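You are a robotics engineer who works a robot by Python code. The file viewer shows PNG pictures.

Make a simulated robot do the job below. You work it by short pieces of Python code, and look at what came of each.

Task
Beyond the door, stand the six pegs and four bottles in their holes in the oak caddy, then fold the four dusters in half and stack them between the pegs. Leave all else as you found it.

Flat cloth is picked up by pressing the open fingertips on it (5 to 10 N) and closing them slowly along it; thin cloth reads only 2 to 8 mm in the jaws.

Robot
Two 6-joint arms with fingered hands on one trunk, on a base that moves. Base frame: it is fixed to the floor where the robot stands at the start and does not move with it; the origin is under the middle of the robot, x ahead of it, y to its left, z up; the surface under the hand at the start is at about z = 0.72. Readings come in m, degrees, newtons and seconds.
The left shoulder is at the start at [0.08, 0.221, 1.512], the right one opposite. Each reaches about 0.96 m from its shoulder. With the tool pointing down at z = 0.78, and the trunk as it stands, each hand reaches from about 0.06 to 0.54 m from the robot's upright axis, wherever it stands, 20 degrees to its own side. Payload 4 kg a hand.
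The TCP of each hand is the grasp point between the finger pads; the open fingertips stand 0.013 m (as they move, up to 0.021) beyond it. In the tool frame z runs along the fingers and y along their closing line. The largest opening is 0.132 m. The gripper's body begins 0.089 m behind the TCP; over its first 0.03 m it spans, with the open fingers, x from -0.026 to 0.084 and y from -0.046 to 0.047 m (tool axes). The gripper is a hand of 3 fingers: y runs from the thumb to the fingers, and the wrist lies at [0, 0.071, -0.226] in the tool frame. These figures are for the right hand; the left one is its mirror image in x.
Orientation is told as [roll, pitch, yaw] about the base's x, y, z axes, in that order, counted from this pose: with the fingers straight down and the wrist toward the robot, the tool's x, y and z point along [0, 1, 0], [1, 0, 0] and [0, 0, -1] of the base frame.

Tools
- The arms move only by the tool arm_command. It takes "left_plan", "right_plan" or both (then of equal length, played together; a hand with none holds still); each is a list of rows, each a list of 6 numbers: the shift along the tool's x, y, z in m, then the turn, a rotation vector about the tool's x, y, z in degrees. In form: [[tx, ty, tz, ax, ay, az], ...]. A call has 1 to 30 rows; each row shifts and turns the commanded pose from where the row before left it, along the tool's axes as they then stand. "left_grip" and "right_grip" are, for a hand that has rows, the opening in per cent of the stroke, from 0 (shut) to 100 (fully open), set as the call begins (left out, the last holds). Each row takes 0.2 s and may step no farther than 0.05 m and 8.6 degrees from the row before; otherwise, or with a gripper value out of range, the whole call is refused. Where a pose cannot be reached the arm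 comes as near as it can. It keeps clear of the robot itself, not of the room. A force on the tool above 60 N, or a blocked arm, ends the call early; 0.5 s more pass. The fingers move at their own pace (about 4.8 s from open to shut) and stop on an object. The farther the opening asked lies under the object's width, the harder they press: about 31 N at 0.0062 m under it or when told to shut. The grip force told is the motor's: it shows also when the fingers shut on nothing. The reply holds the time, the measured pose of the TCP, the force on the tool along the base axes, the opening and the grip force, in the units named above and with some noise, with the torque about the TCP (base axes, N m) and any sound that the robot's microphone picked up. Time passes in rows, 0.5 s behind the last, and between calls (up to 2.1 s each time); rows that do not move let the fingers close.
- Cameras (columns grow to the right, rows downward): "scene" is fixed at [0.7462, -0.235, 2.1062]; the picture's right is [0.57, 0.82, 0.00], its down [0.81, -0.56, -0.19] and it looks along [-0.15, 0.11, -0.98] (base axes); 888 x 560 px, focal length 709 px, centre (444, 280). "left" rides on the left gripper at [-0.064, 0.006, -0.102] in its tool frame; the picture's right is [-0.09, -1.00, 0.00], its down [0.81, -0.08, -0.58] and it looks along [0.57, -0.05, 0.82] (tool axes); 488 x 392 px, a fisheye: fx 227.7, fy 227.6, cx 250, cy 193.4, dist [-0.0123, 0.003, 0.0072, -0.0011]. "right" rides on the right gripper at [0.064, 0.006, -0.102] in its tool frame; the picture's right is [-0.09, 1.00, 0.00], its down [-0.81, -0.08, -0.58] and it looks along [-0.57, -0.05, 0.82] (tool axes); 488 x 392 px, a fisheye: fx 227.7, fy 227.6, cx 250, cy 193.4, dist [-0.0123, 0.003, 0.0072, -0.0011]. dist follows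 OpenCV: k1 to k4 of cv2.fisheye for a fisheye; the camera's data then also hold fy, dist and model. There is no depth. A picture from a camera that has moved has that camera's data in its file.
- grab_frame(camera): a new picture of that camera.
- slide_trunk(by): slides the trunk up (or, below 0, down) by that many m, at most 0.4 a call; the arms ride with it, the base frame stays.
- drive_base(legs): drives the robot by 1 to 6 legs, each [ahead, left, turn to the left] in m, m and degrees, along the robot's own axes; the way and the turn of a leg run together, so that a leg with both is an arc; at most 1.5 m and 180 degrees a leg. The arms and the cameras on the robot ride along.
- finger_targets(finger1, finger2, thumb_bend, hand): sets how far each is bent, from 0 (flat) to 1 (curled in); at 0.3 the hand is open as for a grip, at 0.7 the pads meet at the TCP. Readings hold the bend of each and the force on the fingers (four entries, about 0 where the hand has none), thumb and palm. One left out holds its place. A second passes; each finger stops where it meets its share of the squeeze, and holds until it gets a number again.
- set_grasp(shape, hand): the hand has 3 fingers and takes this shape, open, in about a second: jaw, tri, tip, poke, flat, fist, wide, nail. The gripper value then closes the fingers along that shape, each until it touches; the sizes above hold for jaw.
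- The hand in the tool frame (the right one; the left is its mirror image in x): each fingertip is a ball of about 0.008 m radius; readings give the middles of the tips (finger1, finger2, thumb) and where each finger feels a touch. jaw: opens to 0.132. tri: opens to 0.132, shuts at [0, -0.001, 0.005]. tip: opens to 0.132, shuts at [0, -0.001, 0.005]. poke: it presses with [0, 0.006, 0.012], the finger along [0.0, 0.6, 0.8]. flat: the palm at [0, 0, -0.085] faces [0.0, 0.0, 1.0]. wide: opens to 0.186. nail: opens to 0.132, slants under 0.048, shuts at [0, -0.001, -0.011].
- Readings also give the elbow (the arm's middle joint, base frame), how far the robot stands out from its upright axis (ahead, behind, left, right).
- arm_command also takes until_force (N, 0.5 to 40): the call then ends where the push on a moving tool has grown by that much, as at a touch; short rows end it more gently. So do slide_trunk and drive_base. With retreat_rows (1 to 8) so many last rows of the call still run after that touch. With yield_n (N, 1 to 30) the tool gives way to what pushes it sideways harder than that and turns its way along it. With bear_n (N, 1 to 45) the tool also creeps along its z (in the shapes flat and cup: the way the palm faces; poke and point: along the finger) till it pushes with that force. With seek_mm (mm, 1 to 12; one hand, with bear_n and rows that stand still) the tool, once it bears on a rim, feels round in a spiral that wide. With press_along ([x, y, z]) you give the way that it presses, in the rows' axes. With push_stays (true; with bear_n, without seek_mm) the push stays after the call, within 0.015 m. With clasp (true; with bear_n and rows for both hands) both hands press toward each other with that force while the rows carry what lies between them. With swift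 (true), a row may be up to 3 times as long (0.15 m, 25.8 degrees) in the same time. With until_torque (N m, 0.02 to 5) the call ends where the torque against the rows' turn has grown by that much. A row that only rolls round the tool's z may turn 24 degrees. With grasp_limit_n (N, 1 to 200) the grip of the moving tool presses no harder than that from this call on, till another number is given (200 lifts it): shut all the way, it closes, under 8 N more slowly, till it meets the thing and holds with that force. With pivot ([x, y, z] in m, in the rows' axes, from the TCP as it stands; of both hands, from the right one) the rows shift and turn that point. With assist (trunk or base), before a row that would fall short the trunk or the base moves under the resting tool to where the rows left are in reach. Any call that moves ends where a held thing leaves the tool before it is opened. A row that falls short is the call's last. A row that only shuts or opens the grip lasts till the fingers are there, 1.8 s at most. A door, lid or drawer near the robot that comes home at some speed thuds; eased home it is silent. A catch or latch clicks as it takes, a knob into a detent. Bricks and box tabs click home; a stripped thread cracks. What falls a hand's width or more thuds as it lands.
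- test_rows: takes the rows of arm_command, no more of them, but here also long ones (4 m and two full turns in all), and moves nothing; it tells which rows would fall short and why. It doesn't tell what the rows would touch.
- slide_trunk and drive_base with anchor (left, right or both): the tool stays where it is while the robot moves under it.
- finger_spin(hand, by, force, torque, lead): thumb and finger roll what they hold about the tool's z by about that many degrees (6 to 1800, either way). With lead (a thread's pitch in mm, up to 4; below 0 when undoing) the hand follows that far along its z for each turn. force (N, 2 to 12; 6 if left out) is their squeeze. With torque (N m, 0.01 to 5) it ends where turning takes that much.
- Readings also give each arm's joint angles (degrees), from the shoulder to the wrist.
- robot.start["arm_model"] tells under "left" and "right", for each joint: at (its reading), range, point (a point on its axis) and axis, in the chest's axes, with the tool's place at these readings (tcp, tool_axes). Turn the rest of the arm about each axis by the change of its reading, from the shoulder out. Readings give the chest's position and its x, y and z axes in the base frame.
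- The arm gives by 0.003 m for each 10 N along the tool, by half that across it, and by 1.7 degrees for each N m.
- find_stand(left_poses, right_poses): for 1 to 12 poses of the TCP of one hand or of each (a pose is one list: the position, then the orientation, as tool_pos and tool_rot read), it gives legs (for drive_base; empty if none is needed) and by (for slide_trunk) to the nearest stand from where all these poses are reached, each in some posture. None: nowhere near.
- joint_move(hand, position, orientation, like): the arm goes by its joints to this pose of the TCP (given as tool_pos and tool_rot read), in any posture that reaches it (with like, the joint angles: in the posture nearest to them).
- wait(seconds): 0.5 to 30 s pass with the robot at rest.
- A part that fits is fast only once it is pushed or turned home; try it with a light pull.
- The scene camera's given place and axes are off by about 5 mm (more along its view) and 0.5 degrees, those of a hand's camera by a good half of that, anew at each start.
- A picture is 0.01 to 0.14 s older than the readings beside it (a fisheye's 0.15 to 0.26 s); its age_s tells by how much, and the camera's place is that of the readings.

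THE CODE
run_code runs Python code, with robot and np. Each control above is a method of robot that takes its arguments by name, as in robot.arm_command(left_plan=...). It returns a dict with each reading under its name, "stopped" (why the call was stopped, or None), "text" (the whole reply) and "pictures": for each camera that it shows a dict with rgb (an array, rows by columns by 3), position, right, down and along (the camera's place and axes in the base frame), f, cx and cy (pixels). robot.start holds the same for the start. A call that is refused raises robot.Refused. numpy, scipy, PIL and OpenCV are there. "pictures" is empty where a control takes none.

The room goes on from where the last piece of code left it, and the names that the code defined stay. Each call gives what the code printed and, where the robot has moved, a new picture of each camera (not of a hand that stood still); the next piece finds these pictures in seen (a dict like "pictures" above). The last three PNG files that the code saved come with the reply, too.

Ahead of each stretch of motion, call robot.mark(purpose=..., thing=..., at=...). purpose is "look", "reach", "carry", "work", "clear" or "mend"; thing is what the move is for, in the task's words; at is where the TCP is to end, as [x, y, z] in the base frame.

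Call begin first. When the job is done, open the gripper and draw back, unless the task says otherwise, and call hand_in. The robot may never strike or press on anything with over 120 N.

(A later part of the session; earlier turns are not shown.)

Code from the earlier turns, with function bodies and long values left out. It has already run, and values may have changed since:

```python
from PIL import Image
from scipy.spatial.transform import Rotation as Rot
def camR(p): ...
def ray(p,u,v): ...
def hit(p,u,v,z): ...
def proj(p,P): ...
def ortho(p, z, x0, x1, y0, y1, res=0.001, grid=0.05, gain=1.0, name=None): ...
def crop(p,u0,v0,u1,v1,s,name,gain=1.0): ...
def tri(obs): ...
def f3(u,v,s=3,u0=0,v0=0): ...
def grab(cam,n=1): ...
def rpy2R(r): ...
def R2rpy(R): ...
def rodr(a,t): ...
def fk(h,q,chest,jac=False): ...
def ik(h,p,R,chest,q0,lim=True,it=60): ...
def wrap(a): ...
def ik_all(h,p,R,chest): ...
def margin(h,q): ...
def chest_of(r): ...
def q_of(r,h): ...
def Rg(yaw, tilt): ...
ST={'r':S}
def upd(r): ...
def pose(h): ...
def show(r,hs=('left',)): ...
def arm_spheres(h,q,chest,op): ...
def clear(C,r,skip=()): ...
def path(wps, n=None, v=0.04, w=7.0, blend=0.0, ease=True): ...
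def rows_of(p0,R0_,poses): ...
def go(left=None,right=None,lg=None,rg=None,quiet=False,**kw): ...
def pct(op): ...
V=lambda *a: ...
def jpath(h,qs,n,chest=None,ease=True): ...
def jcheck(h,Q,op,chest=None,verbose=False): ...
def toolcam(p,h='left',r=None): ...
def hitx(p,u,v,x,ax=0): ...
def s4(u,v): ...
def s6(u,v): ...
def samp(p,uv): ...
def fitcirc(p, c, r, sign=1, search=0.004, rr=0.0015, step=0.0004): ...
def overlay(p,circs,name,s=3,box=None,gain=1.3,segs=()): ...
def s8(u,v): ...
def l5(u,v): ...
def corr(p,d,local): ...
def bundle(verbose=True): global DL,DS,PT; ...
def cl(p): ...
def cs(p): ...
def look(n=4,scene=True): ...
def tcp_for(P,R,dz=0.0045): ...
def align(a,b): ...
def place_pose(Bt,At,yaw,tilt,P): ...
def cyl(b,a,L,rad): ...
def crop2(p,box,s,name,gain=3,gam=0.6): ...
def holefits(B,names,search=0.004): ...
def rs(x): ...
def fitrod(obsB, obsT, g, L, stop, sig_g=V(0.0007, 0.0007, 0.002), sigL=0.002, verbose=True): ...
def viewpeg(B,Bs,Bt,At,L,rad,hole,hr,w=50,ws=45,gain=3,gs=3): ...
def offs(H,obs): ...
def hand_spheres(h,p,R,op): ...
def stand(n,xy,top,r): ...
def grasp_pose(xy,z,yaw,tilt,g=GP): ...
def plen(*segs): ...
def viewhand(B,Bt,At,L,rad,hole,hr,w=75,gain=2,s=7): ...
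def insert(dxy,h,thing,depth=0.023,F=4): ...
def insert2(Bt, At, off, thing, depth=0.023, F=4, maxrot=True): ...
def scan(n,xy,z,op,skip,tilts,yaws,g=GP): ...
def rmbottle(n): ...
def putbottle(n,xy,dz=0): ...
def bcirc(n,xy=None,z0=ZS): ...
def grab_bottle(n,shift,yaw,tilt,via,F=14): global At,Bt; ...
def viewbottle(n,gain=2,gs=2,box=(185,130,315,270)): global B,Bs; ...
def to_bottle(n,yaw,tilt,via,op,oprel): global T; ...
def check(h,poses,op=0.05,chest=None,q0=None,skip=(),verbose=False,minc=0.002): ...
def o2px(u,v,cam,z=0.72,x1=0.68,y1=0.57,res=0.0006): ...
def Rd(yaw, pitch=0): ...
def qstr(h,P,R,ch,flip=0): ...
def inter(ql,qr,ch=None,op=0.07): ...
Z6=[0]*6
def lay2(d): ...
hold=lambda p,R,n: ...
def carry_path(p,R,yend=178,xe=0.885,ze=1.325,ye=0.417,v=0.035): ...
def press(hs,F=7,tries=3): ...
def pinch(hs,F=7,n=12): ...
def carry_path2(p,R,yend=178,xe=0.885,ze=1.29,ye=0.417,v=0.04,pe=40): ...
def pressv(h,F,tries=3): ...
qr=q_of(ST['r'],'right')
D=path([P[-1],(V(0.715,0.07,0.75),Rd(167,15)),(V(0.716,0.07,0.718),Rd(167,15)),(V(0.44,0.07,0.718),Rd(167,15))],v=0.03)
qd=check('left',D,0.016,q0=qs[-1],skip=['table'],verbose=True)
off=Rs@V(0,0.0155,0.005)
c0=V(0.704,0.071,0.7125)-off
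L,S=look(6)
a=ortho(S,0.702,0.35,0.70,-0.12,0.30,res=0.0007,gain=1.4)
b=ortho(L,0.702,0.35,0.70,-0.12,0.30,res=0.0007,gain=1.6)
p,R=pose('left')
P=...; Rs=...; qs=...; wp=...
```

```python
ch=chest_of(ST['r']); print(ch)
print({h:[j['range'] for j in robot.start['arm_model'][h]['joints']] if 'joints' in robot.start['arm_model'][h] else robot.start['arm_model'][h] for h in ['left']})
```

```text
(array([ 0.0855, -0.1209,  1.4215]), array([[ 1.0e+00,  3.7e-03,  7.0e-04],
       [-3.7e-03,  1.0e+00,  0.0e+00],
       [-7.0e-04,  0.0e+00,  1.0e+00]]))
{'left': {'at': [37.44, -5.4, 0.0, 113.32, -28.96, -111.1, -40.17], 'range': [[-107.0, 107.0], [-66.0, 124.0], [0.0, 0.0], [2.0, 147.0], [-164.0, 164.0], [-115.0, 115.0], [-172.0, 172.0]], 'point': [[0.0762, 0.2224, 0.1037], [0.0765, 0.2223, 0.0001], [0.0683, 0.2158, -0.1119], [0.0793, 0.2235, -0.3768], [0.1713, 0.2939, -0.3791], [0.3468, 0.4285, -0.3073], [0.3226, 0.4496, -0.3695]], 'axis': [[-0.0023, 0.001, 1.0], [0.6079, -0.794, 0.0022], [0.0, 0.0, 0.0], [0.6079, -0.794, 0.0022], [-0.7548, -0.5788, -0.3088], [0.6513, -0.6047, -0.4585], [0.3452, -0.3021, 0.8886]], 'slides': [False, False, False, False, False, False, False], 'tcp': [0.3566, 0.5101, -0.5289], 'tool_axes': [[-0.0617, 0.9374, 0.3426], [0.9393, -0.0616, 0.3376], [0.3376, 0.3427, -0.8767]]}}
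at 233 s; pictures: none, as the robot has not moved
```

```python
def chz(z,y=-0.121,x=0.0855): return (V(x,y,z),np.eye(3))
for z in (1.39,1.37,1.35):
    Rs=Rd(166,0); xx=0.716
    wp=[(V(0.55,0.071,0.742),Rd(166,8)),(V(0.62,0.071,0.742),Rd(166,5)),(V(xx-0.004,0.071,0.732),Rs),(V(xx,0.071,0.7175),Rs)]
    P=path(wp,v=0.036,blend=0.5); print(z,end=' ')
    qs=check('left',P,0.045,skip=['table'],minc=None,chest=chz(z))
# Z2 lay-down from stand 2
def Rgp(yaw,tilt,pitch=0): return Rg(yaw,tilt)@Rot.from_rotvec([np.radians(pitch),0,0]).as_matrix()
for z in (1.42,1.39,1.36):
  for by in (0.08,):
    c=chz(z,by)
    wp=[(V(0.56,0.41,1.35),Rgp(92,80,-4)),(V(0.685,0.417,1.345),Rgp(90,70,-4)),(V(0.70,0.417,1.30),Rgp(90,66,-4)),(V(0.80,0.417,1.205),Rgp(90,48,-5)),(V(0.89,0.417,1.12),Rgp(90,28,-6))]
    P=path(wp,v=0.03,blend=0.5); print(z,by,end=' ')
    q0=ik_all('left',*P[0],c); print([x.round(0) for x in q0])
    for q in q0: qs=check('left',P,0.02,minc=None,chest=c,q0=q,verbose=(z==1.39))
```

```text
1.39 left: n=6 ik_err=0.0000 jmargin=10 maxjstep=24 clear=(0.004, 'shelf', 34, 4) qend=[ -2.  19.  60.  12. -40. 161.]
1.37 left: n=6 ik_err=0.0000 jmargin=9 maxjstep=28 clear=(0.004, 'shelf', 34, 4) qend=[ -2.  18.  65.  12. -44. 162.]
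1.35 left: n=6 ik_err=0.0000 jmargin=8 maxjstep=31 clear=(0.004, 'shelf', 34, 4) qend=[ -2.  17.  69.  11. -47. 163.]
1.42 0.08 [array([ 40.,  15., 153.,  73., -96.,  85.]), array([  40.,   15.,  153., -107.,   96.,  -95.])]
left: n=16 ik_err=0.0119 jmargin=-6 maxjstep=11 clear=(0.027, 'hR2', 19, 15) qend=[ 15.  51.  65.  40. -96.  78.]
left: n=16 ik_err=0.0119 jmargin=-6 maxjstep=11 clear=(0.027, 'hR2', 19, 15) qend=[  15.   51.   65. -140.   96. -102.]
1.39 0.08 [array([ 40.,  22., 153.,  74., -98.,  92.]), array([  40.,   22.,  153., -106.,   98.,  -88.])]
0 [0.574 0.411 1.349] [ 40.  22. 153.  74. -98.  92.] 0.0 0.043 ('wallL', 34)
1 [0.603 0.412 1.348] [ 36.  25. 147.  71. -99.  92.] 0.012 0.034 ('wallL', 34)
2 [0.632 0.414 1.347] [  33.   28.  144.   68. -100.   91.] 0.0 0.036 ('wallL', 34)
3 [0.661 0.416 1.346] [  31.   31.  138.   66. -100.   91.] 0.0 0.033 ('wallL', 34)
4 [0.685 0.417 1.338] [  29.   33.  134.   64. -101.   90.] 0.0 0.03 ('wallL', 34)
5 [0.696 0.417 1.313] [  28.   31.  132.   62. -101.   88.] 0.0 0.03 ('wallL', 34)
6 [0.711 0.417 1.289] [  26.   30.  128.   60. -101.   86.] 0.0 0.03 ('wallL', 34)
7 [0.732 0.417 1.269] [  24.   31.  124.   57. -101.   86.] 0.0 0.031 ('wallL', 34)
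8 [0.753 0.417 1.249] [  23.   33.  118.   54. -102.   85.] 0.0 0.032 ('wallL', 34)
9 [0.774 0.417 1.229] [  21.   34.  113.   52. -102.   84.] 0.0 0.033 ('wallL', 34)
10 [0.795 0.417 1.21 ] [  20.   36.  107.   50. -102.   84.] 0.0 0.034 ('wallL', 34)
11 [0.816 0.417 1.19 ] [  18.   39.  100.   48. -102.   83.] 0.0 0.035 ('wallL', 34)
12 [0.837 0.417 1.17 ] [  17.   42.   92.   45. -102.   83.] 0.0 0.036 ('wallL', 34)
13 [0.858 0.417 1.15 ] [  16.   46.   83.   43. -101.   82.] 0.0 0.037 ('wallL', 34)
14 [0.879 0.417 1.13 ] [ 15.  50.  72.  41. -99.  81.] 0.0 0.036 ('hR2', 20)
15 [0.89  0.417 1.12 ] [ 15.  53.  66.  40. -98.  80.] 0.0 0.027 ('hR2', 19)
left: n=16 ik_err=0.0120 jmargin=-6 maxjstep=11 clear=(0.027, 'hR2', 19, 15) qend=[ 15.  53.  66.  40. -98.  80.]
0 [0.574 0.411 1.349] [  40.   22.  153. -106.   98.  -88.] 0.0 0.043 ('wallL', 34)
1 [0.603 0.412 1.348] [  36.   25.  147. -109.   99.  -88.] 0.012 0.034 ('wallL', 34)
2 [0.632 0.414 1.347] [  33.   28.  144. -112.  100.  -89.] 0.0 0.036 ('wallL', 34)
3 [0.661 0.416 1.346] [  31.   31.  138. -114.  100.  -89.] 0.0 0.033 ('wallL', 34)
4 [0.685 0.417 1.338] [  29.   33.  134. -116.  101.  -90.] 0.0 0.03 ('wallL', 34)
5 [0.696 0.417 1.313] [  28.   31.  132. -118.  101.  -92.] 0.0 0.03 ('wallL', 34)
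6 [0.711 0.417 1.289] [  26.   30.  128. -120.  101.  -94.] 0.0 0.03 ('wallL', 34)
7 [0.732 0.417 1.269] [  24.   31.  124. -123.  101.  -94.] 0.0 0.031 ('wallL', 34)
8 [0.753 0.417 1.249] [  23.   33.  118. -126.  102.  -95.] 0.0 0.032 ('wallL', 34)
9 [0.774 0.417 1.229] [  21.   34.  113. -128.  102.  -96.] 0.0 0.033 ('wallL', 34)
10 [0.795 0.417 1.21 ] [  20.   36.  107. -130.  102.  -96.] 0.0 0.034 ('wallL', 34)
11 [0.816 0.417 1.19 ] [  18.   39.  100. -132.  102.  -97.] 0.0 0.035 ('wallL', 34)
12 [0.837 0.417 1.17 ] [  17.   42.   92. -135.  102.  -97.] 0.0 0.036 ('wallL', 34)
13 [0.858 0.417 1.15 ] [  16.   46.   83. -137.  101.  -98.] 0.0 0.037 ('wallL', 34)
14 [0.879 0.417 1.13 ] [  15.   50.   72. -139.   99.  -99.] 0.0 0.036 ('hR2', 20)
15 [0.89  0.417 1.12 ] [  15.   53.   66. -140.   98. -100.] 0.0 0.027 ('hR2', 19)
left: n=16 ik_err=0.0120 jmargin=-6 maxjstep=11 clear=(0.027, 'hR2', 19, 15) qend=[  15.   53.   66. -140.   98. -100.]
1.36 0.08 [array([  40.,   29.,  153.,   75., -100.,   98.]), array([  40.,   29.,  153., -105.,  100.,  -82.])]
left: n=16 ik_err=0.0078 jmargin=-6 maxjstep=10 clear=(0.027, 'hR2', 19, 15) qend=[  15.   55.   67.   40. -101.   82.]
left: n=16 ik_err=0.0078 jmargin=-6 maxjstep=10 clear=(0.027, 'hR2', 19, 15) qend=[  15.   55.   67. -140.  101.  -98.]
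at 233 s; pictures: none, as the robot has not moved
```

```python
p,R=pose('left')
xx=0.7165; yw=166
wp=[(p,R),(p+V(0.025,0.001,0.022),R),(V(0.64,0.071,0.742),Rd(yw,14)),(V(0.70,0.071,0.733),Rd(yw,9)),(V(xx,0.071,0.7195),Rd(yw,0))]
P=path(wp,v=0.036,w=5,blend=0.4)
qs=check('left',P,0.045,skip=['table'],minc=None,verbose=True)
D=path([(V(xx,0.071,0.715),Rd(yw,0)),(V(xx-0.03,0.071,0.722),Rd(yw,3)),(V(0.44,0.071,0.722),Rd(yw,3))],v=0.03,blend=0.5)
qd=check('left',D,0.01,q0=qs[-1],skip=['table'],minc=None,verbose=True)
C,rr=arm_spheres('left',qs[-1],chest_of(ST['r']),0.045); print(C[34],rr[34],C[54],rr[54])
```

```text
0 [0.457 0.07  0.728] [ -1. -28.  99.  32. -19. 142.] 0.0 0.211 ('shelf', 25)
1 [0.486 0.07  0.74 ] [ -0. -25.  99.  28. -22. 146.] 0.0 0.181 ('shelf', 25)
2 [0.519 0.07  0.74 ] [ -0. -20.  96.  26. -24. 148.] 0.0 0.158 ('shelf', 25)
3 [0.552 0.071 0.741] [ -0. -15.  93.  25. -26. 149.] 0.0 0.137 ('shelf', 25)
4 [0.584 0.071 0.741] [  0. -10.  89.  25. -27. 150.] 0.0 0.116 ('shelf', 32)
5 [0.617 0.071 0.742] [  0.  -5.  84.  24. -28. 150.] 0.0 0.092 ('shelf', 34)
6 [0.65  0.071 0.74 ] [  0.   1.  78.  24. -29. 151.] 0.0 0.06 ('shelf', 34)
7 [0.683 0.071 0.736] [ -0.   7.  70.  21. -30. 152.] 0.0 0.03 ('shelf', 34)
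8 [0.704 0.071 0.73 ] [ -1.  13.  62.  19. -31. 155.] 0.0 0.015 ('shelf', 34)
9 [0.712 0.071 0.723] [ -1.  18.  55.  16. -33. 157.] 0.0 0.013 ('shelf', 34)
10 [0.716 0.071 0.72 ] [ -1.  21.  51.  14. -34. 158.] 0.0 0.012 ('shelf', 54)
left: n=11 ik_err=0.0000 jmargin=14 maxjstep=8 clear=(0.012, 'shelf', 54, 10) qend=[ -1.  21.  51.  14. -34. 158.]
0 [0.703 0.071 0.718] [ -1.  18.  56.  15. -34. 158.] 0.0 0.017 ('shelf', 34)
1 [0.676 0.071 0.722] [ -1.  11.  65.  15. -35. 158.] 0.0 0.021 ('shelf', 34)
2 [0.648 0.071 0.722] [ -1.   6.  71.  14. -36. 159.] 0.0 0.035 ('shelf', 34)
3 [0.62  0.071 0.722] [ -1.   2.  77.  14. -37. 159.] 0.0 0.055 ('shelf', 34)
4 [0.593 0.071 0.722] [ -1.  -3.  82.  14. -38. 160.] 0.0 0.078 ('shelf', 34)
5 [0.565 0.071 0.722] [ -2.  -7.  86.  14. -38. 160.] 0.0 0.102 ('shelf', 34)
6 [0.537 0.071 0.722] [ -2. -11.  90.  14. -37. 160.] 0.0 0.128 ('shelf', 34)
7 [0.509 0.071 0.722] [ -2. -15.  93.  14. -37. 160.] 0.0 0.153 ('shelf', 34)
8 [0.482 0.071 0.722] [ -2. -19.  97.  14. -36. 160.] 0.0 0.176 ('shelf', 32)
9 [0.454 0.071 0.722] [ -2. -23.  99.  14. -35. 160.] 0.0 0.196 ('shelf', 25)
10 [0.44  0.071 0.722] [ -3. -25. 101.  14. -34. 160.] 0.0 0.206 ('shelf', 25)
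left: n=11 ik_err=0.0000 jmargin=12 maxjstep=9 clear=(0.017, 'shelf', 34, 0) qend=[ -3. -25. 101.  14. -34. 160.]
[0.64759938 0.08817422 0.94550703] 0.053 [0.61114496 0.08905878 0.95696924] 0.045
at 233 s; pictures: none, as the robot has not moved
```

```python
def pinch2(hs,F=7,n=10,lim=12):
    a={h+'_plan':[Z6]*n for h in hs}; a.update({h+'_grip':0 for h in hs})
    r=upd(robot.arm_command(bear_n=F,grasp_limit_n=lim,**a)); show(r,hs)
    for h in hs: print(r[h+'_fingertips'])
    return r
robot.mark(purpose='mend',thing='pink duster (pinch its near edge; the fingertips had slid off)',at=[xx,0.071,0.715])
r=go(left=P,lg=pct(0.042))
L=look(3,False); crop2(L,(0,0,488,392),2,'l0.png',gain=1.5,gam=0.7)
r=press(['left'],7.5)
r=pinch2(['left'],7.5,n=9,lim=12)
L=look(3,False); crop2(L,(0,0,488,392),2,'l.png',gain=1.5,gam=0.7)
```

```text
t=235.7 stop=None
 left: p=[0.7128, 0.0706, 0.7149] rot=[0.1, -0.7, 166.3] F=[-2.3, 0.5, 5.4] open=0.0437 gf=0.1 q=[-1.0, 21.0, 51.0, 14.0, -34.0, 159.0]
press [7.0] [0.7145]
t=241.6 stop=None
 left: p=[0.713, 0.0717, 0.7133] rot=[-0.1, -0.8, 166.2] F=[-3.0, 2.7, 8.1] open=0.0082 gf=11.5 q=[-1.0, 21.0, 51.0, 14.0, -34.0, 159.0]
[[-0.0122, 0.0204, 0.0044], [0.0127, 0.0179, 0.0042], [0.0001, 0.0047, 0.0001]]
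at 242 s; pictures: scene, left, l0.png, l.png
```

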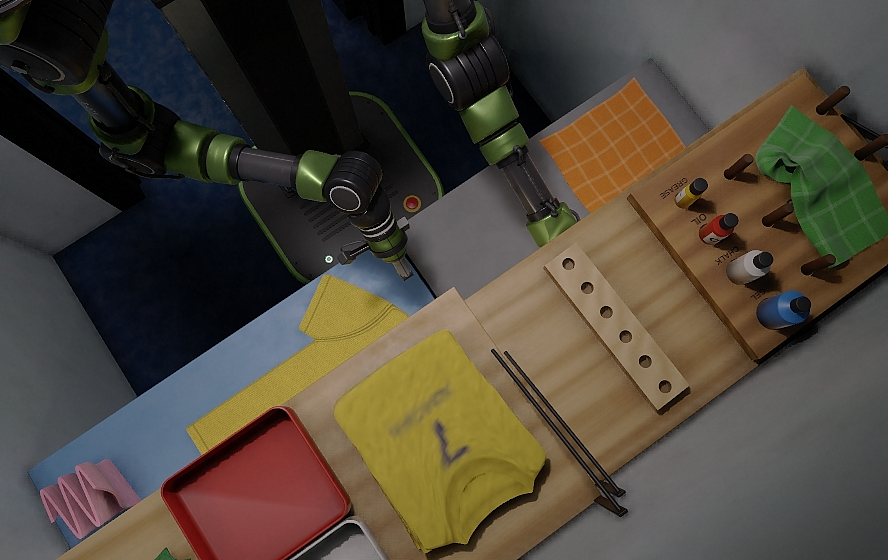

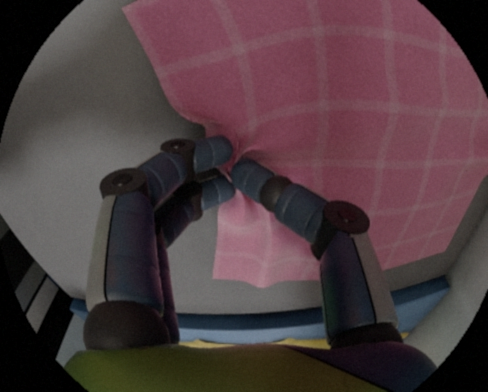

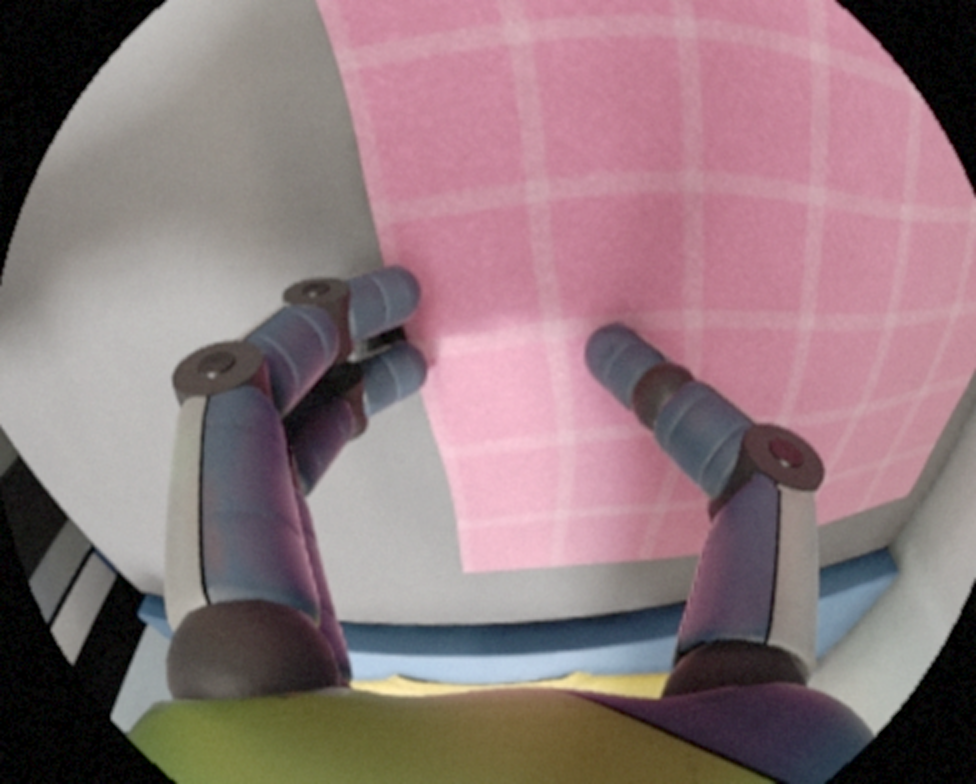

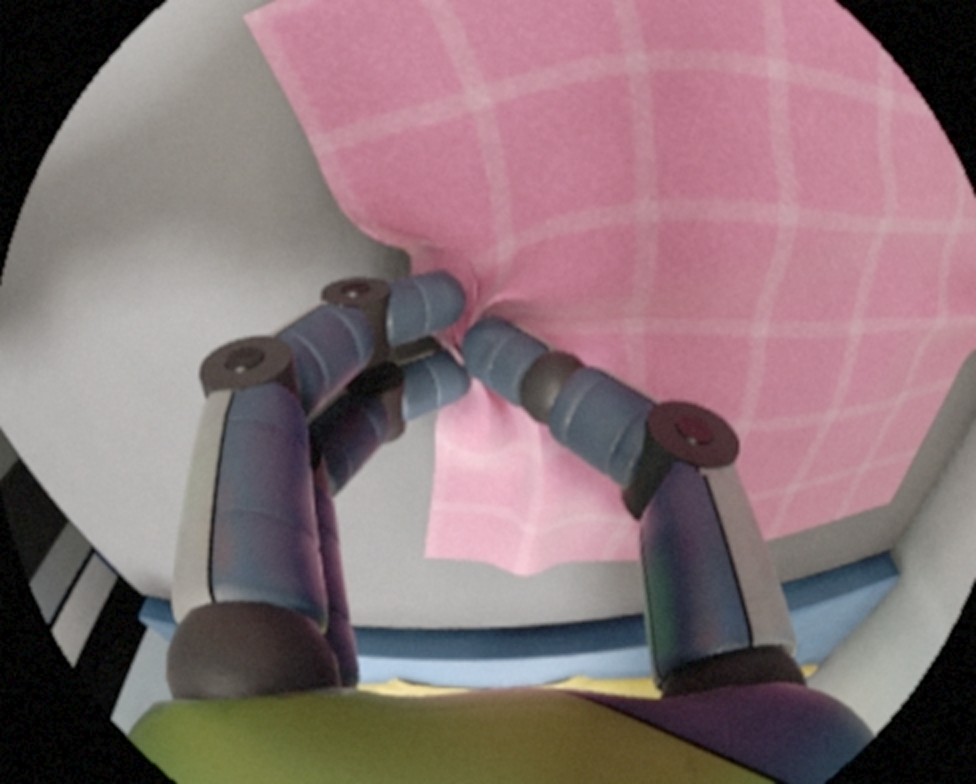

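```python
robot.mark(purpose='carry',thing='pink duster (out from under the shelf)',at=[0.468,0.071,0.72])
p,R=pose('left')
D=path([(p,R),(p+V(-0.012,0,0.010),Rd(166,1)),(V(0.472,0.071,0.7245),Rd(166,1))],v=0.026,blend=0.3)
qd=check('left',D,0.01,skip=['table'])
r=go(left=D)
L,S=look(4)
a=ortho(S,0.702,0.35,0.70,-0.12,0.30,res=0.0007,gain=1.4)
b=ortho(L,0.702,0.35,0.70,-0.12,0.30,res=0.0007,gain=1.6)
Image.fromarray(np.hstack([a,b])).save('o.png')
```

```text
left: n=11 ik_err=0.0000 jmargin=10 maxjstep=8 clear=(0.013, 'shelf', 34, 0) qend=[ -3. -20.  98.  12. -38. 162.]
t=244.3 stop=None
 left: p=[0.4718, 0.0706, 0.7208] rot=[0.2, 1.3, 165.7] F=[1.4, 1.3, -1.0] open=0.0027 gf=12.1 q=[-2.0, -20.0, 98.0, 13.0, -38.0, 161.0]
at 244 s; pictures: scene, left, o.png
```

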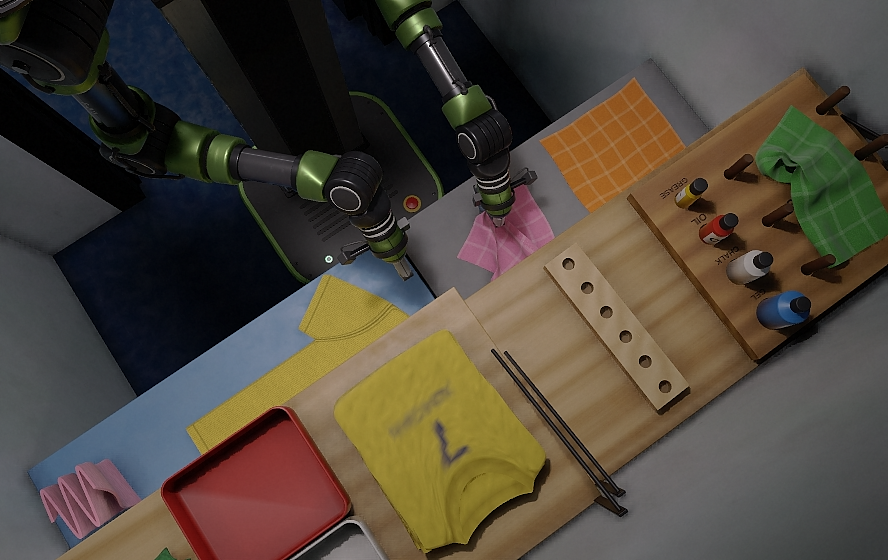

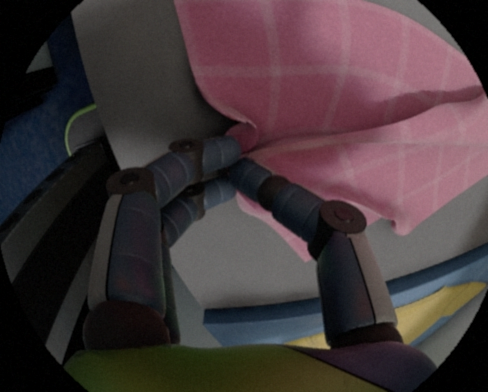

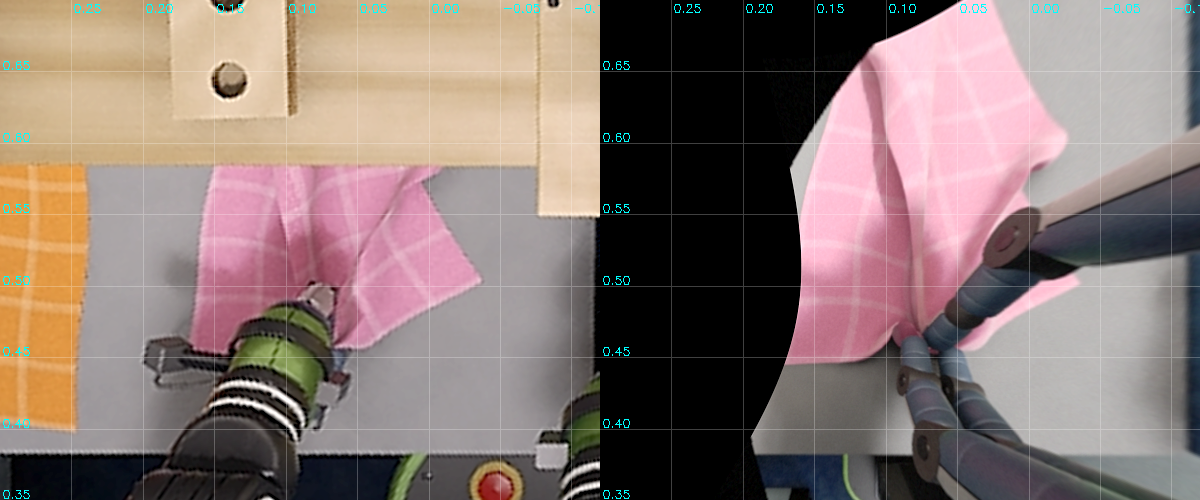

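```python
Rr=grab('right',6); L,S=look(6)
crop2(Rr,(0,0,488,392),2,'r.png',gain=1.3,gam=0.8)
crop2(L,(0,0,488,392),2,'l.png',gain=1.4,gam=0.9)
a=ortho(L,0.704,0.40,0.78,-0.08,0.22,res=0.0005,gain=1.15)
b=ortho(Rr,0.704,0.40,0.78,-0.08,0.22,res=0.0005,gain=1.15)
Image.fromarray(np.hstack([a,b])).save('o.png')
```

```text
at 247 s; pictures: r.png, l.png, o.png
```

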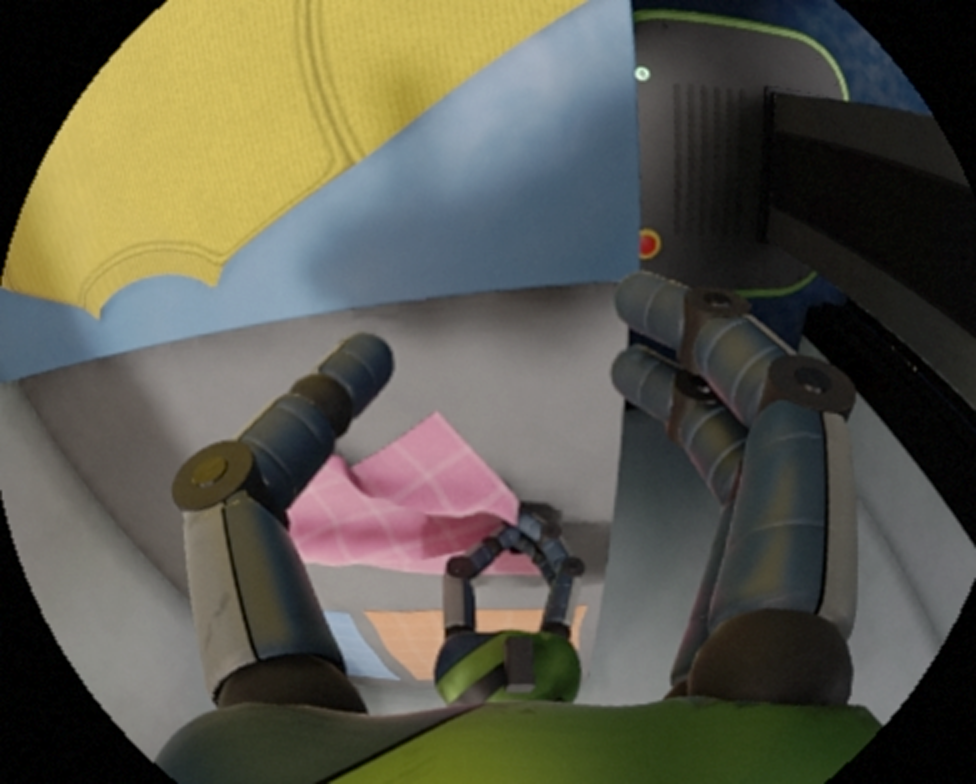

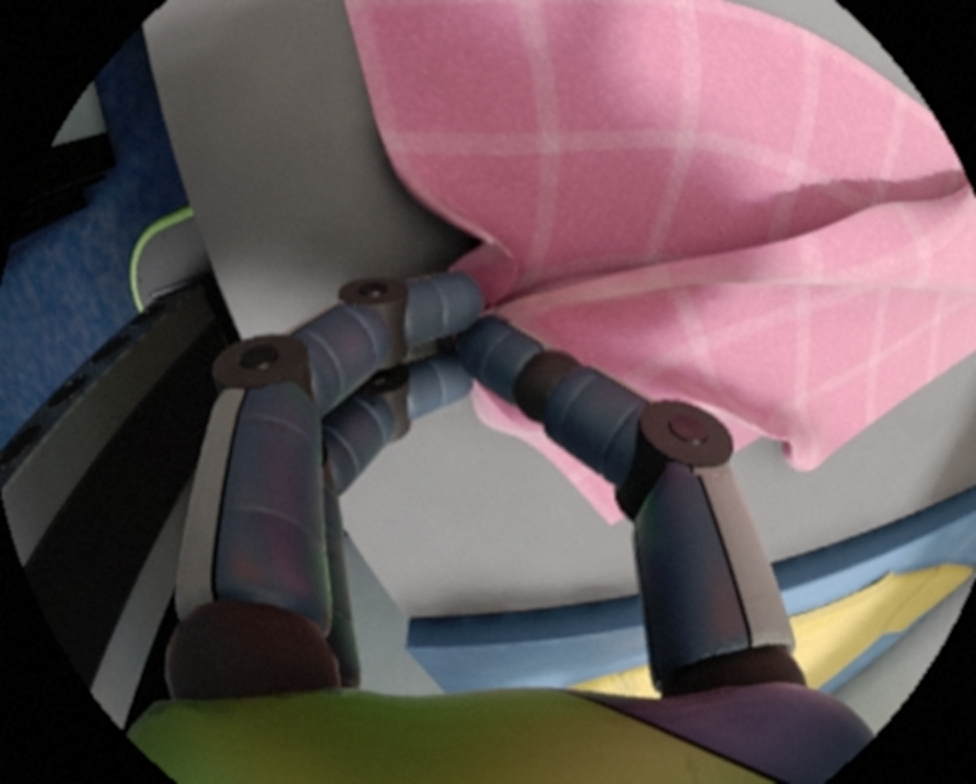

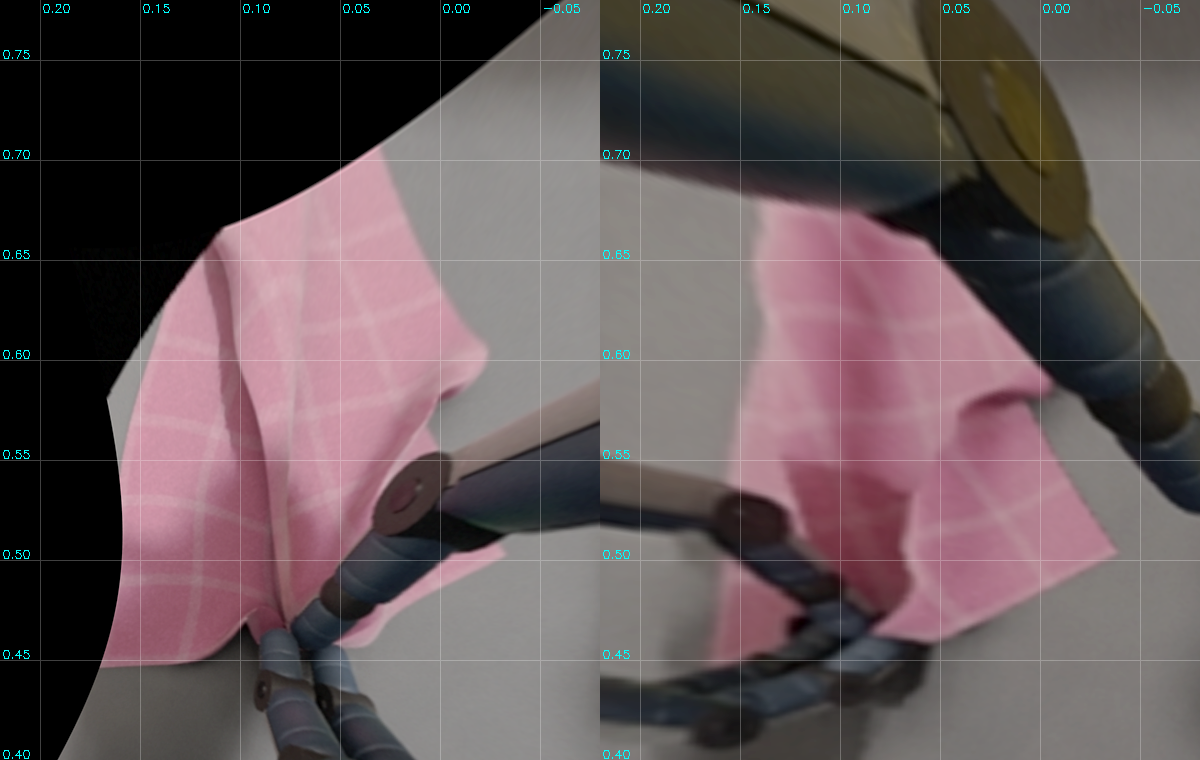

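```python
pl,Rl=pose('left'); pr,Rr_=pose('right')
tl=V(0.482,0.140,0.76); tr=V(0.523,0.003,0.76)
for yr in (200,208):
    n=12
    PL=hold(pl,Rl,2)+path([(pl,Rl),(pl+V(0.002,0.005,0.035),Rl),(tl,Rd(176))],n=n-2,blend=0.5)
    PR=hold(pr,Rr_,4)+path([(pr,Rr_),(V(0.50,-0.04,0.80),Rd(yr-8)),(tr,Rd(yr))],n=n-4,blend=0.5)
    PL2=path([PL[-1],(V(*tl[:2],0.715),Rd(176))],n=3); PR2=path([PR[-1],(V(*tr[:2],0.715),Rd(yr))],n=3)
    ql=check('left',PL+PL2,0.04,skip=['table'],minc=None); qr=check('right',PR+PR2,0.04,skip=['table'],minc=None); inter(ql,qr,op=0.04)
# hang and fold
yc=0.065
def pair(x,z,pitch=0,w=0.19,yl=177,yr=180): return (V(x,yc+w/2,z),Rd(yl,pitch)),(V(x,yc-w/2,z),Rd(yr,pitch))
for pit in (0,10,20):
  wps=[pair(0.50,0.80,pit/2),pair(0.47,0.93,pit),pair(0.42,0.92,pit),pair(0.56,0.79,pit/2),pair(0.46,0.725,0)]
  A=path([PL2[-1]]+[w[0] for w in wps],n=30,blend=0.5); B=path([PR2[-1]]+[w[1] for w in wps],n=30,blend=0.5)
  q1=check('left',A,0.01,q0=ql[-1],skip=['table'],minc=None); q2=check('right',B,0.01,q0=qr[-1],skip=['table'],minc=None); inter(q1,q2,op=0.01)
  print(np.array(q1).min(0).round(0),np.array(q1).max(0).round(0),np.array(q2).min(0).round(0),np.array(q2).max(0).round(0))
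```

```text
left: n=15 ik_err=0.0001 jmargin=11 maxjstep=5 clear=(0.145, 'shelf', 25, 11) qend=[ 10. -17.  94.  14. -39. 158.]
right: n=15 ik_err=0.0000 jmargin=7 maxjstep=7 clear=(0.107, 'shelf', 25, 8) qend=[-48.  12.  64. 154.  42.  42.]
between arms 0.066
left: n=15 ik_err=0.0001 jmargin=11 maxjstep=5 clear=(0.145, 'shelf', 25, 11) qend=[ 10. -17.  94.  14. -39. 158.]
right: n=15 ik_err=0.0013 jmargin=0 maxjstep=7 clear=(0.108, 'shelf', 25, 8) qend=[-46.  11.  65. 162.  39.  29.]
between arms 0.075
left: n=30 ik_err=0.0000 jmargin=9 maxjstep=4 clear=(0.07, 'shelf', 25, 21) qend=[ 16. -20.  98.  18. -41. 152.]
right: n=30 ik_err=0.0000 jmargin=4 maxjstep=5 clear=(0.07, 'shelf', 25, 22) qend=[-54.   3.  77. 143.  59.  67.]
between arms 0.077
[ 11. -26.  96.  11. -74. 152.] [ 18.  -9. 135.  18. -41. 163.] [-58.  -0.  67. 143.  41.  31.] [-44.  10. 113. 160.  89.  67.]
left: n=30 ik_err=0.0000 jmargin=11 maxjstep=4 clear=(0.079, 'shelf', 25, 22) qend=[ 16. -20.  98.  18. -41. 152.]
right: n=30 ik_err=0.0000 jmargin=4 maxjstep=5 clear=(0.078, 'shelf', 25, 22) qend=[-54.   3.  77. 143.  59.  67.]
between arms 0.078
[ 11. -33.  96.  14. -61. 151.] [ 22. -11. 136.  22. -40. 159.] [-63.  -4.  67. 137.  40.  32.] [-46.  10. 114. 160.  84.  67.]
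left: n=30 ik_err=0.0001 jmargin=12 maxjstep=5 clear=(0.087, 'shelf', 25, 22) qend=[ 16. -20.  99.  18. -41. 152.]
right: n=30 ik_err=0.0000 jmargin=5 maxjstep=6 clear=(0.088, 'shelf', 25, 23) qend=[-54.   3.  77. 143.  59.  67.]
between arms 0.075
[ 11. -38.  96.  15. -48. 136.] [ 28. -14. 135.  37. -40. 157.] [-68.  -6.  67. 126.  40.  32.] [-47.  10. 113. 159.  80.  67.]
at 247 s; pictures: none, as the robot has not moved
```

```python
robot.mark(purpose='mend',thing='pleated pink duster (take it by its two near corners)',at=[0.482,0.14,0.715])
yr=200; n=13
PL=hold(pl,Rl,4)+path([(pl,Rl),(pl+V(0.002,0.005,0.035),Rl),(tl,Rd(176))],n=n-4,blend=0.5)
PR=hold(pr,Rr_,5)+path([(pr,Rr_),(V(0.50,-0.04,0.80),Rd(yr-8)),(tr,Rd(yr))],n=n-5,blend=0.5)
ql=check('left',PL,0.04,skip=['table']); qr=check('right',PR,0.04,skip=['table']); inter(ql,qr,op=0.04)
r=go(left=PL,right=PR,lg=pct(0.034),rg=pct(0.034))
Rr=grab('right',4); L,S=look(4)
a=ortho(L,0.703,0.40,0.72,-0.08,0.22,res=0.0005,gain=1.15)
b=ortho(Rr,0.703,0.40,0.72,-0.08,0.22,res=0.0005,gain=1.15)
Image.fromarray(np.hstack([a,b])).save('o.png')
```

```text
left: n=13 ik_err=0.0001 jmargin=11 maxjstep=2 clear=(0.145, 'shelf', 25, 12) qend=[ 10. -19. 104.  12. -46. 160.]
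right: n=13 ik_err=0.0000 jmargin=7 maxjstep=7 clear=(0.107, 'shelf', 25, 9) qend=[-48.   9.  75. 157.  50.  37.]
between arms 0.066
t=251.0 stop=None
 left: p=[0.4821, 0.1401, 0.7594] rot=[0.2, 0.1, 176.3] F=[0.6, 1.4, -1.2] open=0.0331 gf=0.1 q=[11.0, -19.0, 104.0, 13.0, -46.0, 160.0]
 right: p=[0.5229, 0.0033, 0.7602] rot=[0.0, 0.2, -160.1] F=[-0.2, 0.0, -0.2] open=0.0347 gf=0.0 q=[-48.0, 9.0, 76.0, 157.0, 50.0, 37.0]
at 251 s; pictures: scene, right, left, o.png
```

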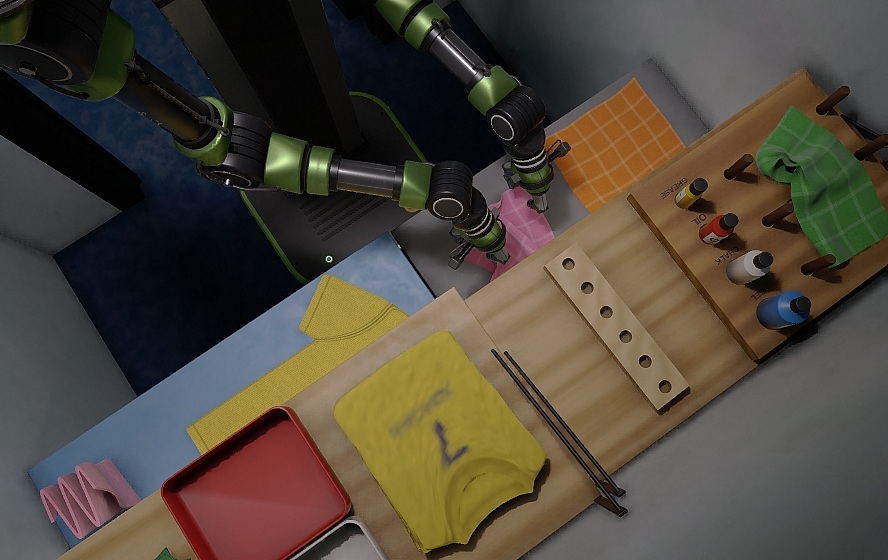

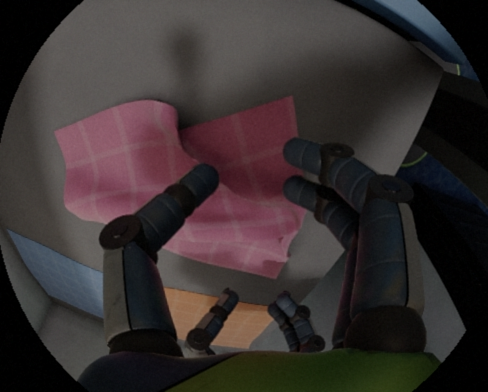

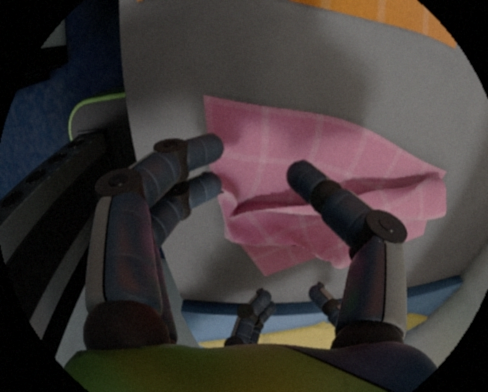

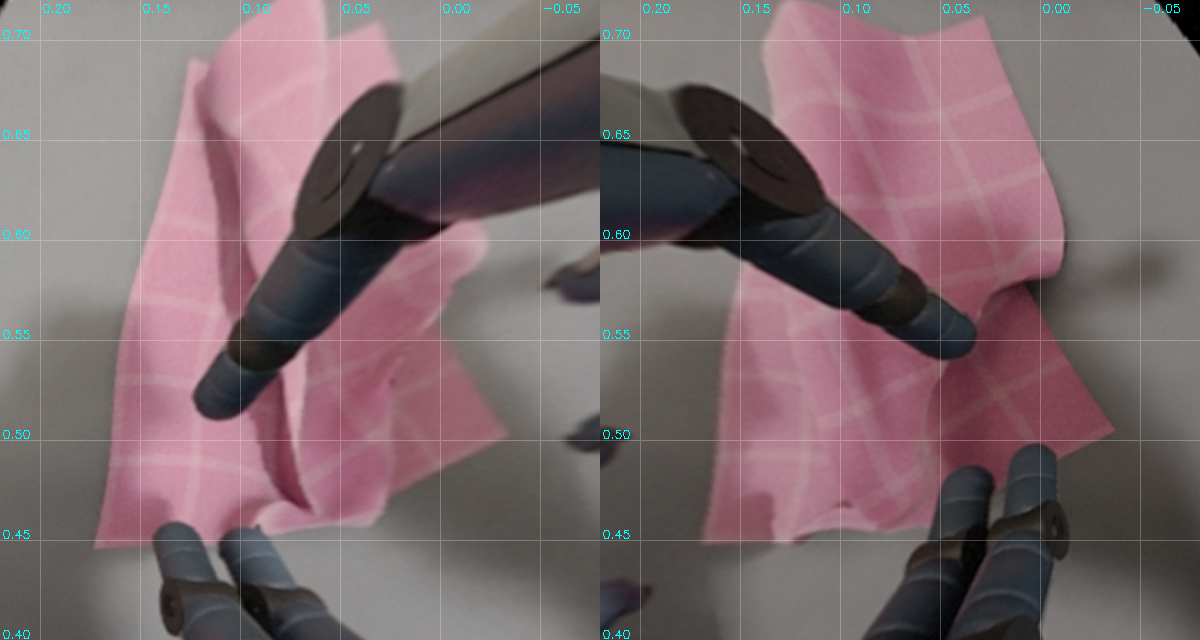

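```python
pl,Rl=pose('left'); pr,Rr_=pose('right')
PL=path([(pl,Rl),(V(0.478,0.141,0.7175),Rd(176))],n=4); PR=path([(pr,Rr_),(V(0.519,0.002,0.7175),Rd(200))],n=4)
r=go(left=PL,right=PR)
r=press(['left','right'],7.5)
r=pinch2(['left','right'],7.5,n=8,lim=12)
Rr=grab('right',3); L,S=look(3)
crop2(L,(0,0,488,392),1.5,'l.png',gain=1.4,gam=0.8); crop2(Rr,(0,0,488,392),1.5,'r.png',gain=1.4,gam=0.8)
```

```text
t=252.3 stop=None
 left: p=[0.4784, 0.1419, 0.7177] rot=[0.0, 0.0, 175.7] F=[1.2, 1.9, -0.6] open=0.0335 gf=0.0 q=[11.0, -18.0, 96.0, 15.0, -40.0, 156.0]
 right: p=[0.5198, 0.0018, 0.7181] rot=[0.0, 0.0, -160.1] F=[-0.2, 0.4, -0.3] open=0.0347 gf=0.1 q=[-48.0, 10.0, 66.0, 154.0, 43.0, 42.0]
press [7.8, 9.0] [0.7148, 0.7153]
t=255.8 stop=stopped in row 1 (right hand): the held thing left the tool; the commanded pose is now the measured one
 left: p=[0.4804, 0.1417, 0.7149] rot=[0.0, -0.1, 175.7] F=[1.2, 0.9, -1.6] open=0.0082 gf=12.0 q=[11.0, -18.0, 95.0, 15.0, -39.0, 156.0]
 right: p=[0.5201, 0.002, 0.7146] rot=[0.0, -0.4, -160.1] F=[-0.8, -1.6, 4.9] open=0.009 gf=0.1 q=[-48.0, 11.0, 65.0, 154.0, 43.0, 42.0]
[[-0.0121, 0.017, 0.0044], [0.0124, 0.0176, 0.0042], [0.0005, 0.0017, 0.0004]]
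[[0.0112, 0.0171, 0.0036], [-0.0122, 0.0051, 0.0045], [-0.0003, -0.0119, 0.0032]]
at 256 s; pictures: scene, right, left, l.png, r.png
```

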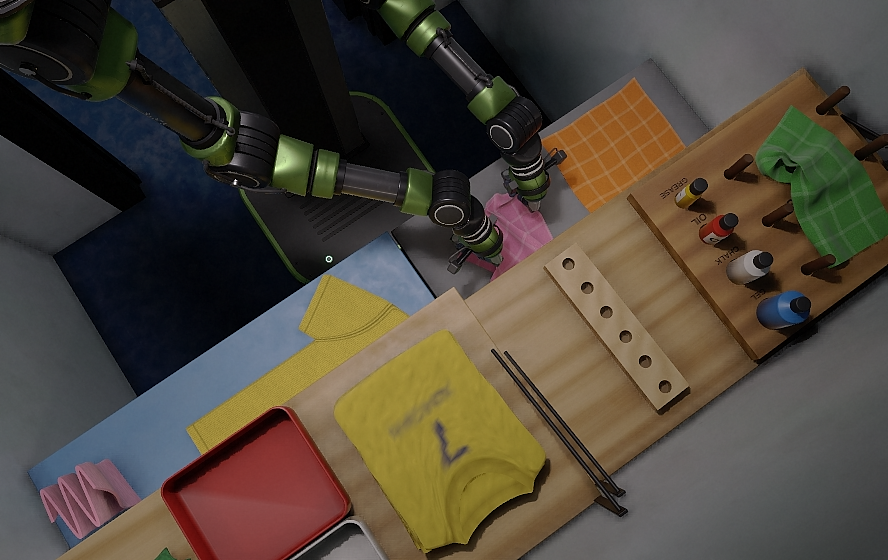

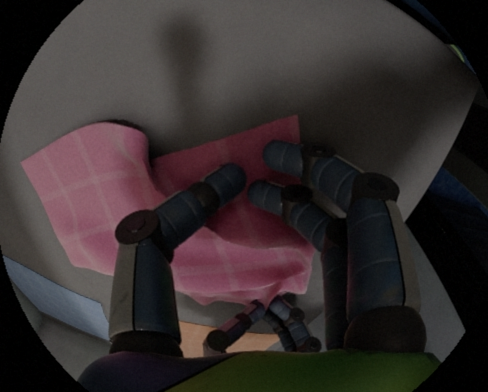

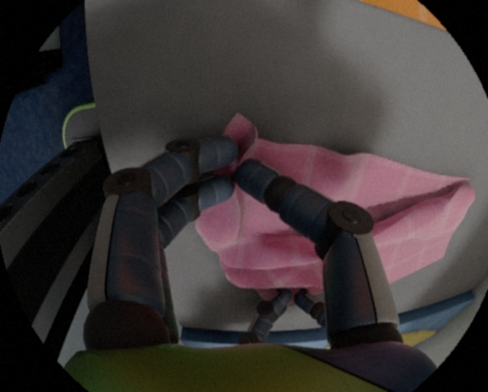

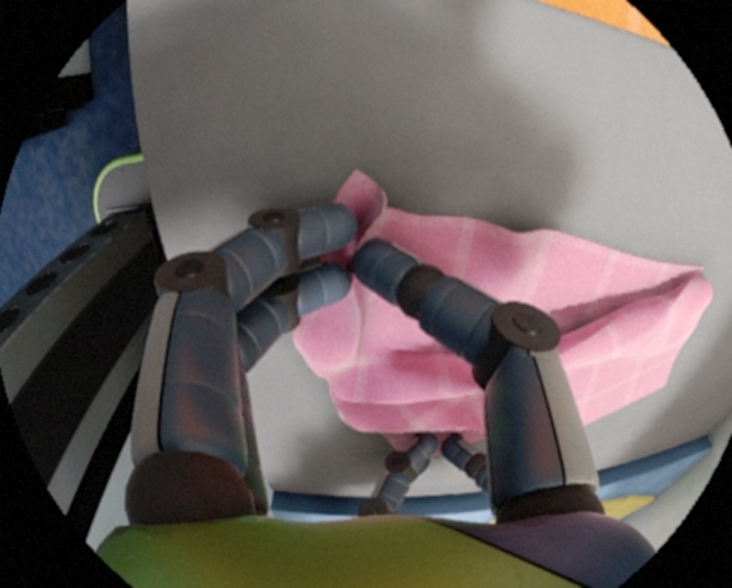

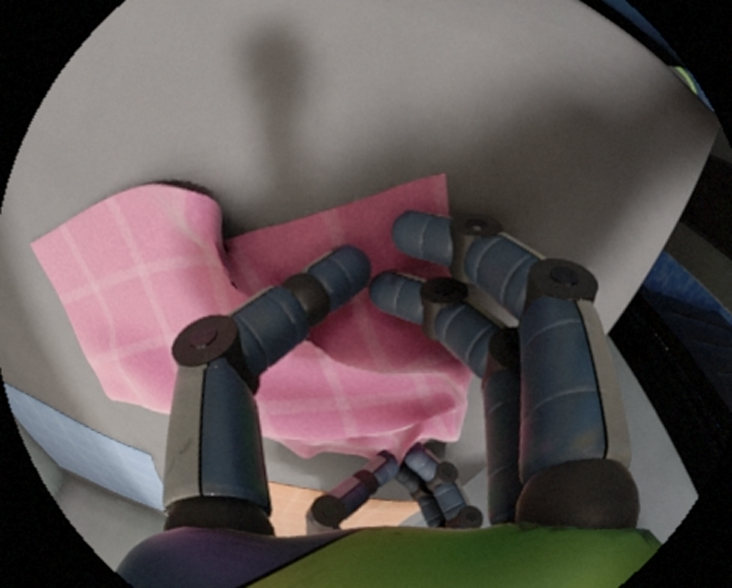

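```python
print(ST['r']['text'])
Rr=grab('right',8)
crop2(Rr,(140,90,340,270),4,'r.png',gain=2.0,gam=1.0)
b=ortho(Rr,0.703,0.44,0.64,-0.08,0.12,res=0.0003,gain=1.8,name='o.png')
```

```text
t: 255.8
left_tool_pos: [0.4804, 0.1417, 0.7149]
left_tool_rot: [0.0, -0.1, 175.7]
left_force: [1.2, 0.9, -1.6]
left_moment: [-0.13, 0.1, -0.03]
left_opening: 0.0082
left_finger_force: 12.0
left_shape: jaw
left_bend: [0.65, 0.65, 0.72]
left_finger forces: [0.1, 0.1, 0.0, 0.0, 0.0, 0.0]
left_fingertips: [[-0.0121, 0.017, 0.0044], [0.0124, 0.0176, 0.0042], [0.0005, 0.0017, 0.0004]]
left_joint angles: [11.0, -17.7, 0.0, 95.2, 15.3, -39.4, 156.3]
left_elbow: [0.089, 0.085, 1.053]
right_tool_pos: [0.5201, 0.002, 0.7146]
right_tool_rot: [0.0, -0.4, -160.1]
right_force: [-0.8, -1.6, 4.9]
right_moment: [0.03, 0.04, 0.04]
right_opening: 0.009
right_finger_force: 0.1
right_shape: jaw
right_bend: [0.65, 0.71, 0.67]
right_finger forces: [0.1, 0.0, 0.0, 0.0, 0.0, 0.0]
right_fingertips: [[0.0112, 0.0171, 0.0036], [-0.0122, 0.0051, 0.0045], [-0.0003, -0.0119, 0.0032]]
right_joint angles: [-48.0, 11.0, 0.0, 65.1, 153.9, 42.8, 41.9]
right_elbow: [0.237, -0.261, 1.061]
left joints allow a turn about the tool's z of: [140.0, 0.0]
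right joints allow a turn about the tool's z of: [100.0, -10.0]
trunk travel left (down, up): [-0.674, 0.166]
robot x, y, heading: [0.0838, -0.1238, -0.3]
stands out: [0.49, 0.29, 0.35, 0.32]
chest position: [0.0868, -0.1198, 1.4214]
chest axes: [[1.0, -0.0038, -0.0016], [0.0038, 1.0, -0.0007], [0.0016, 0.0007, 1.0]]
stopped in row 1 (right hand): the held thing left the tool; the commanded pose is now the measured one
at 256 s; pictures: r.png, o.png
```

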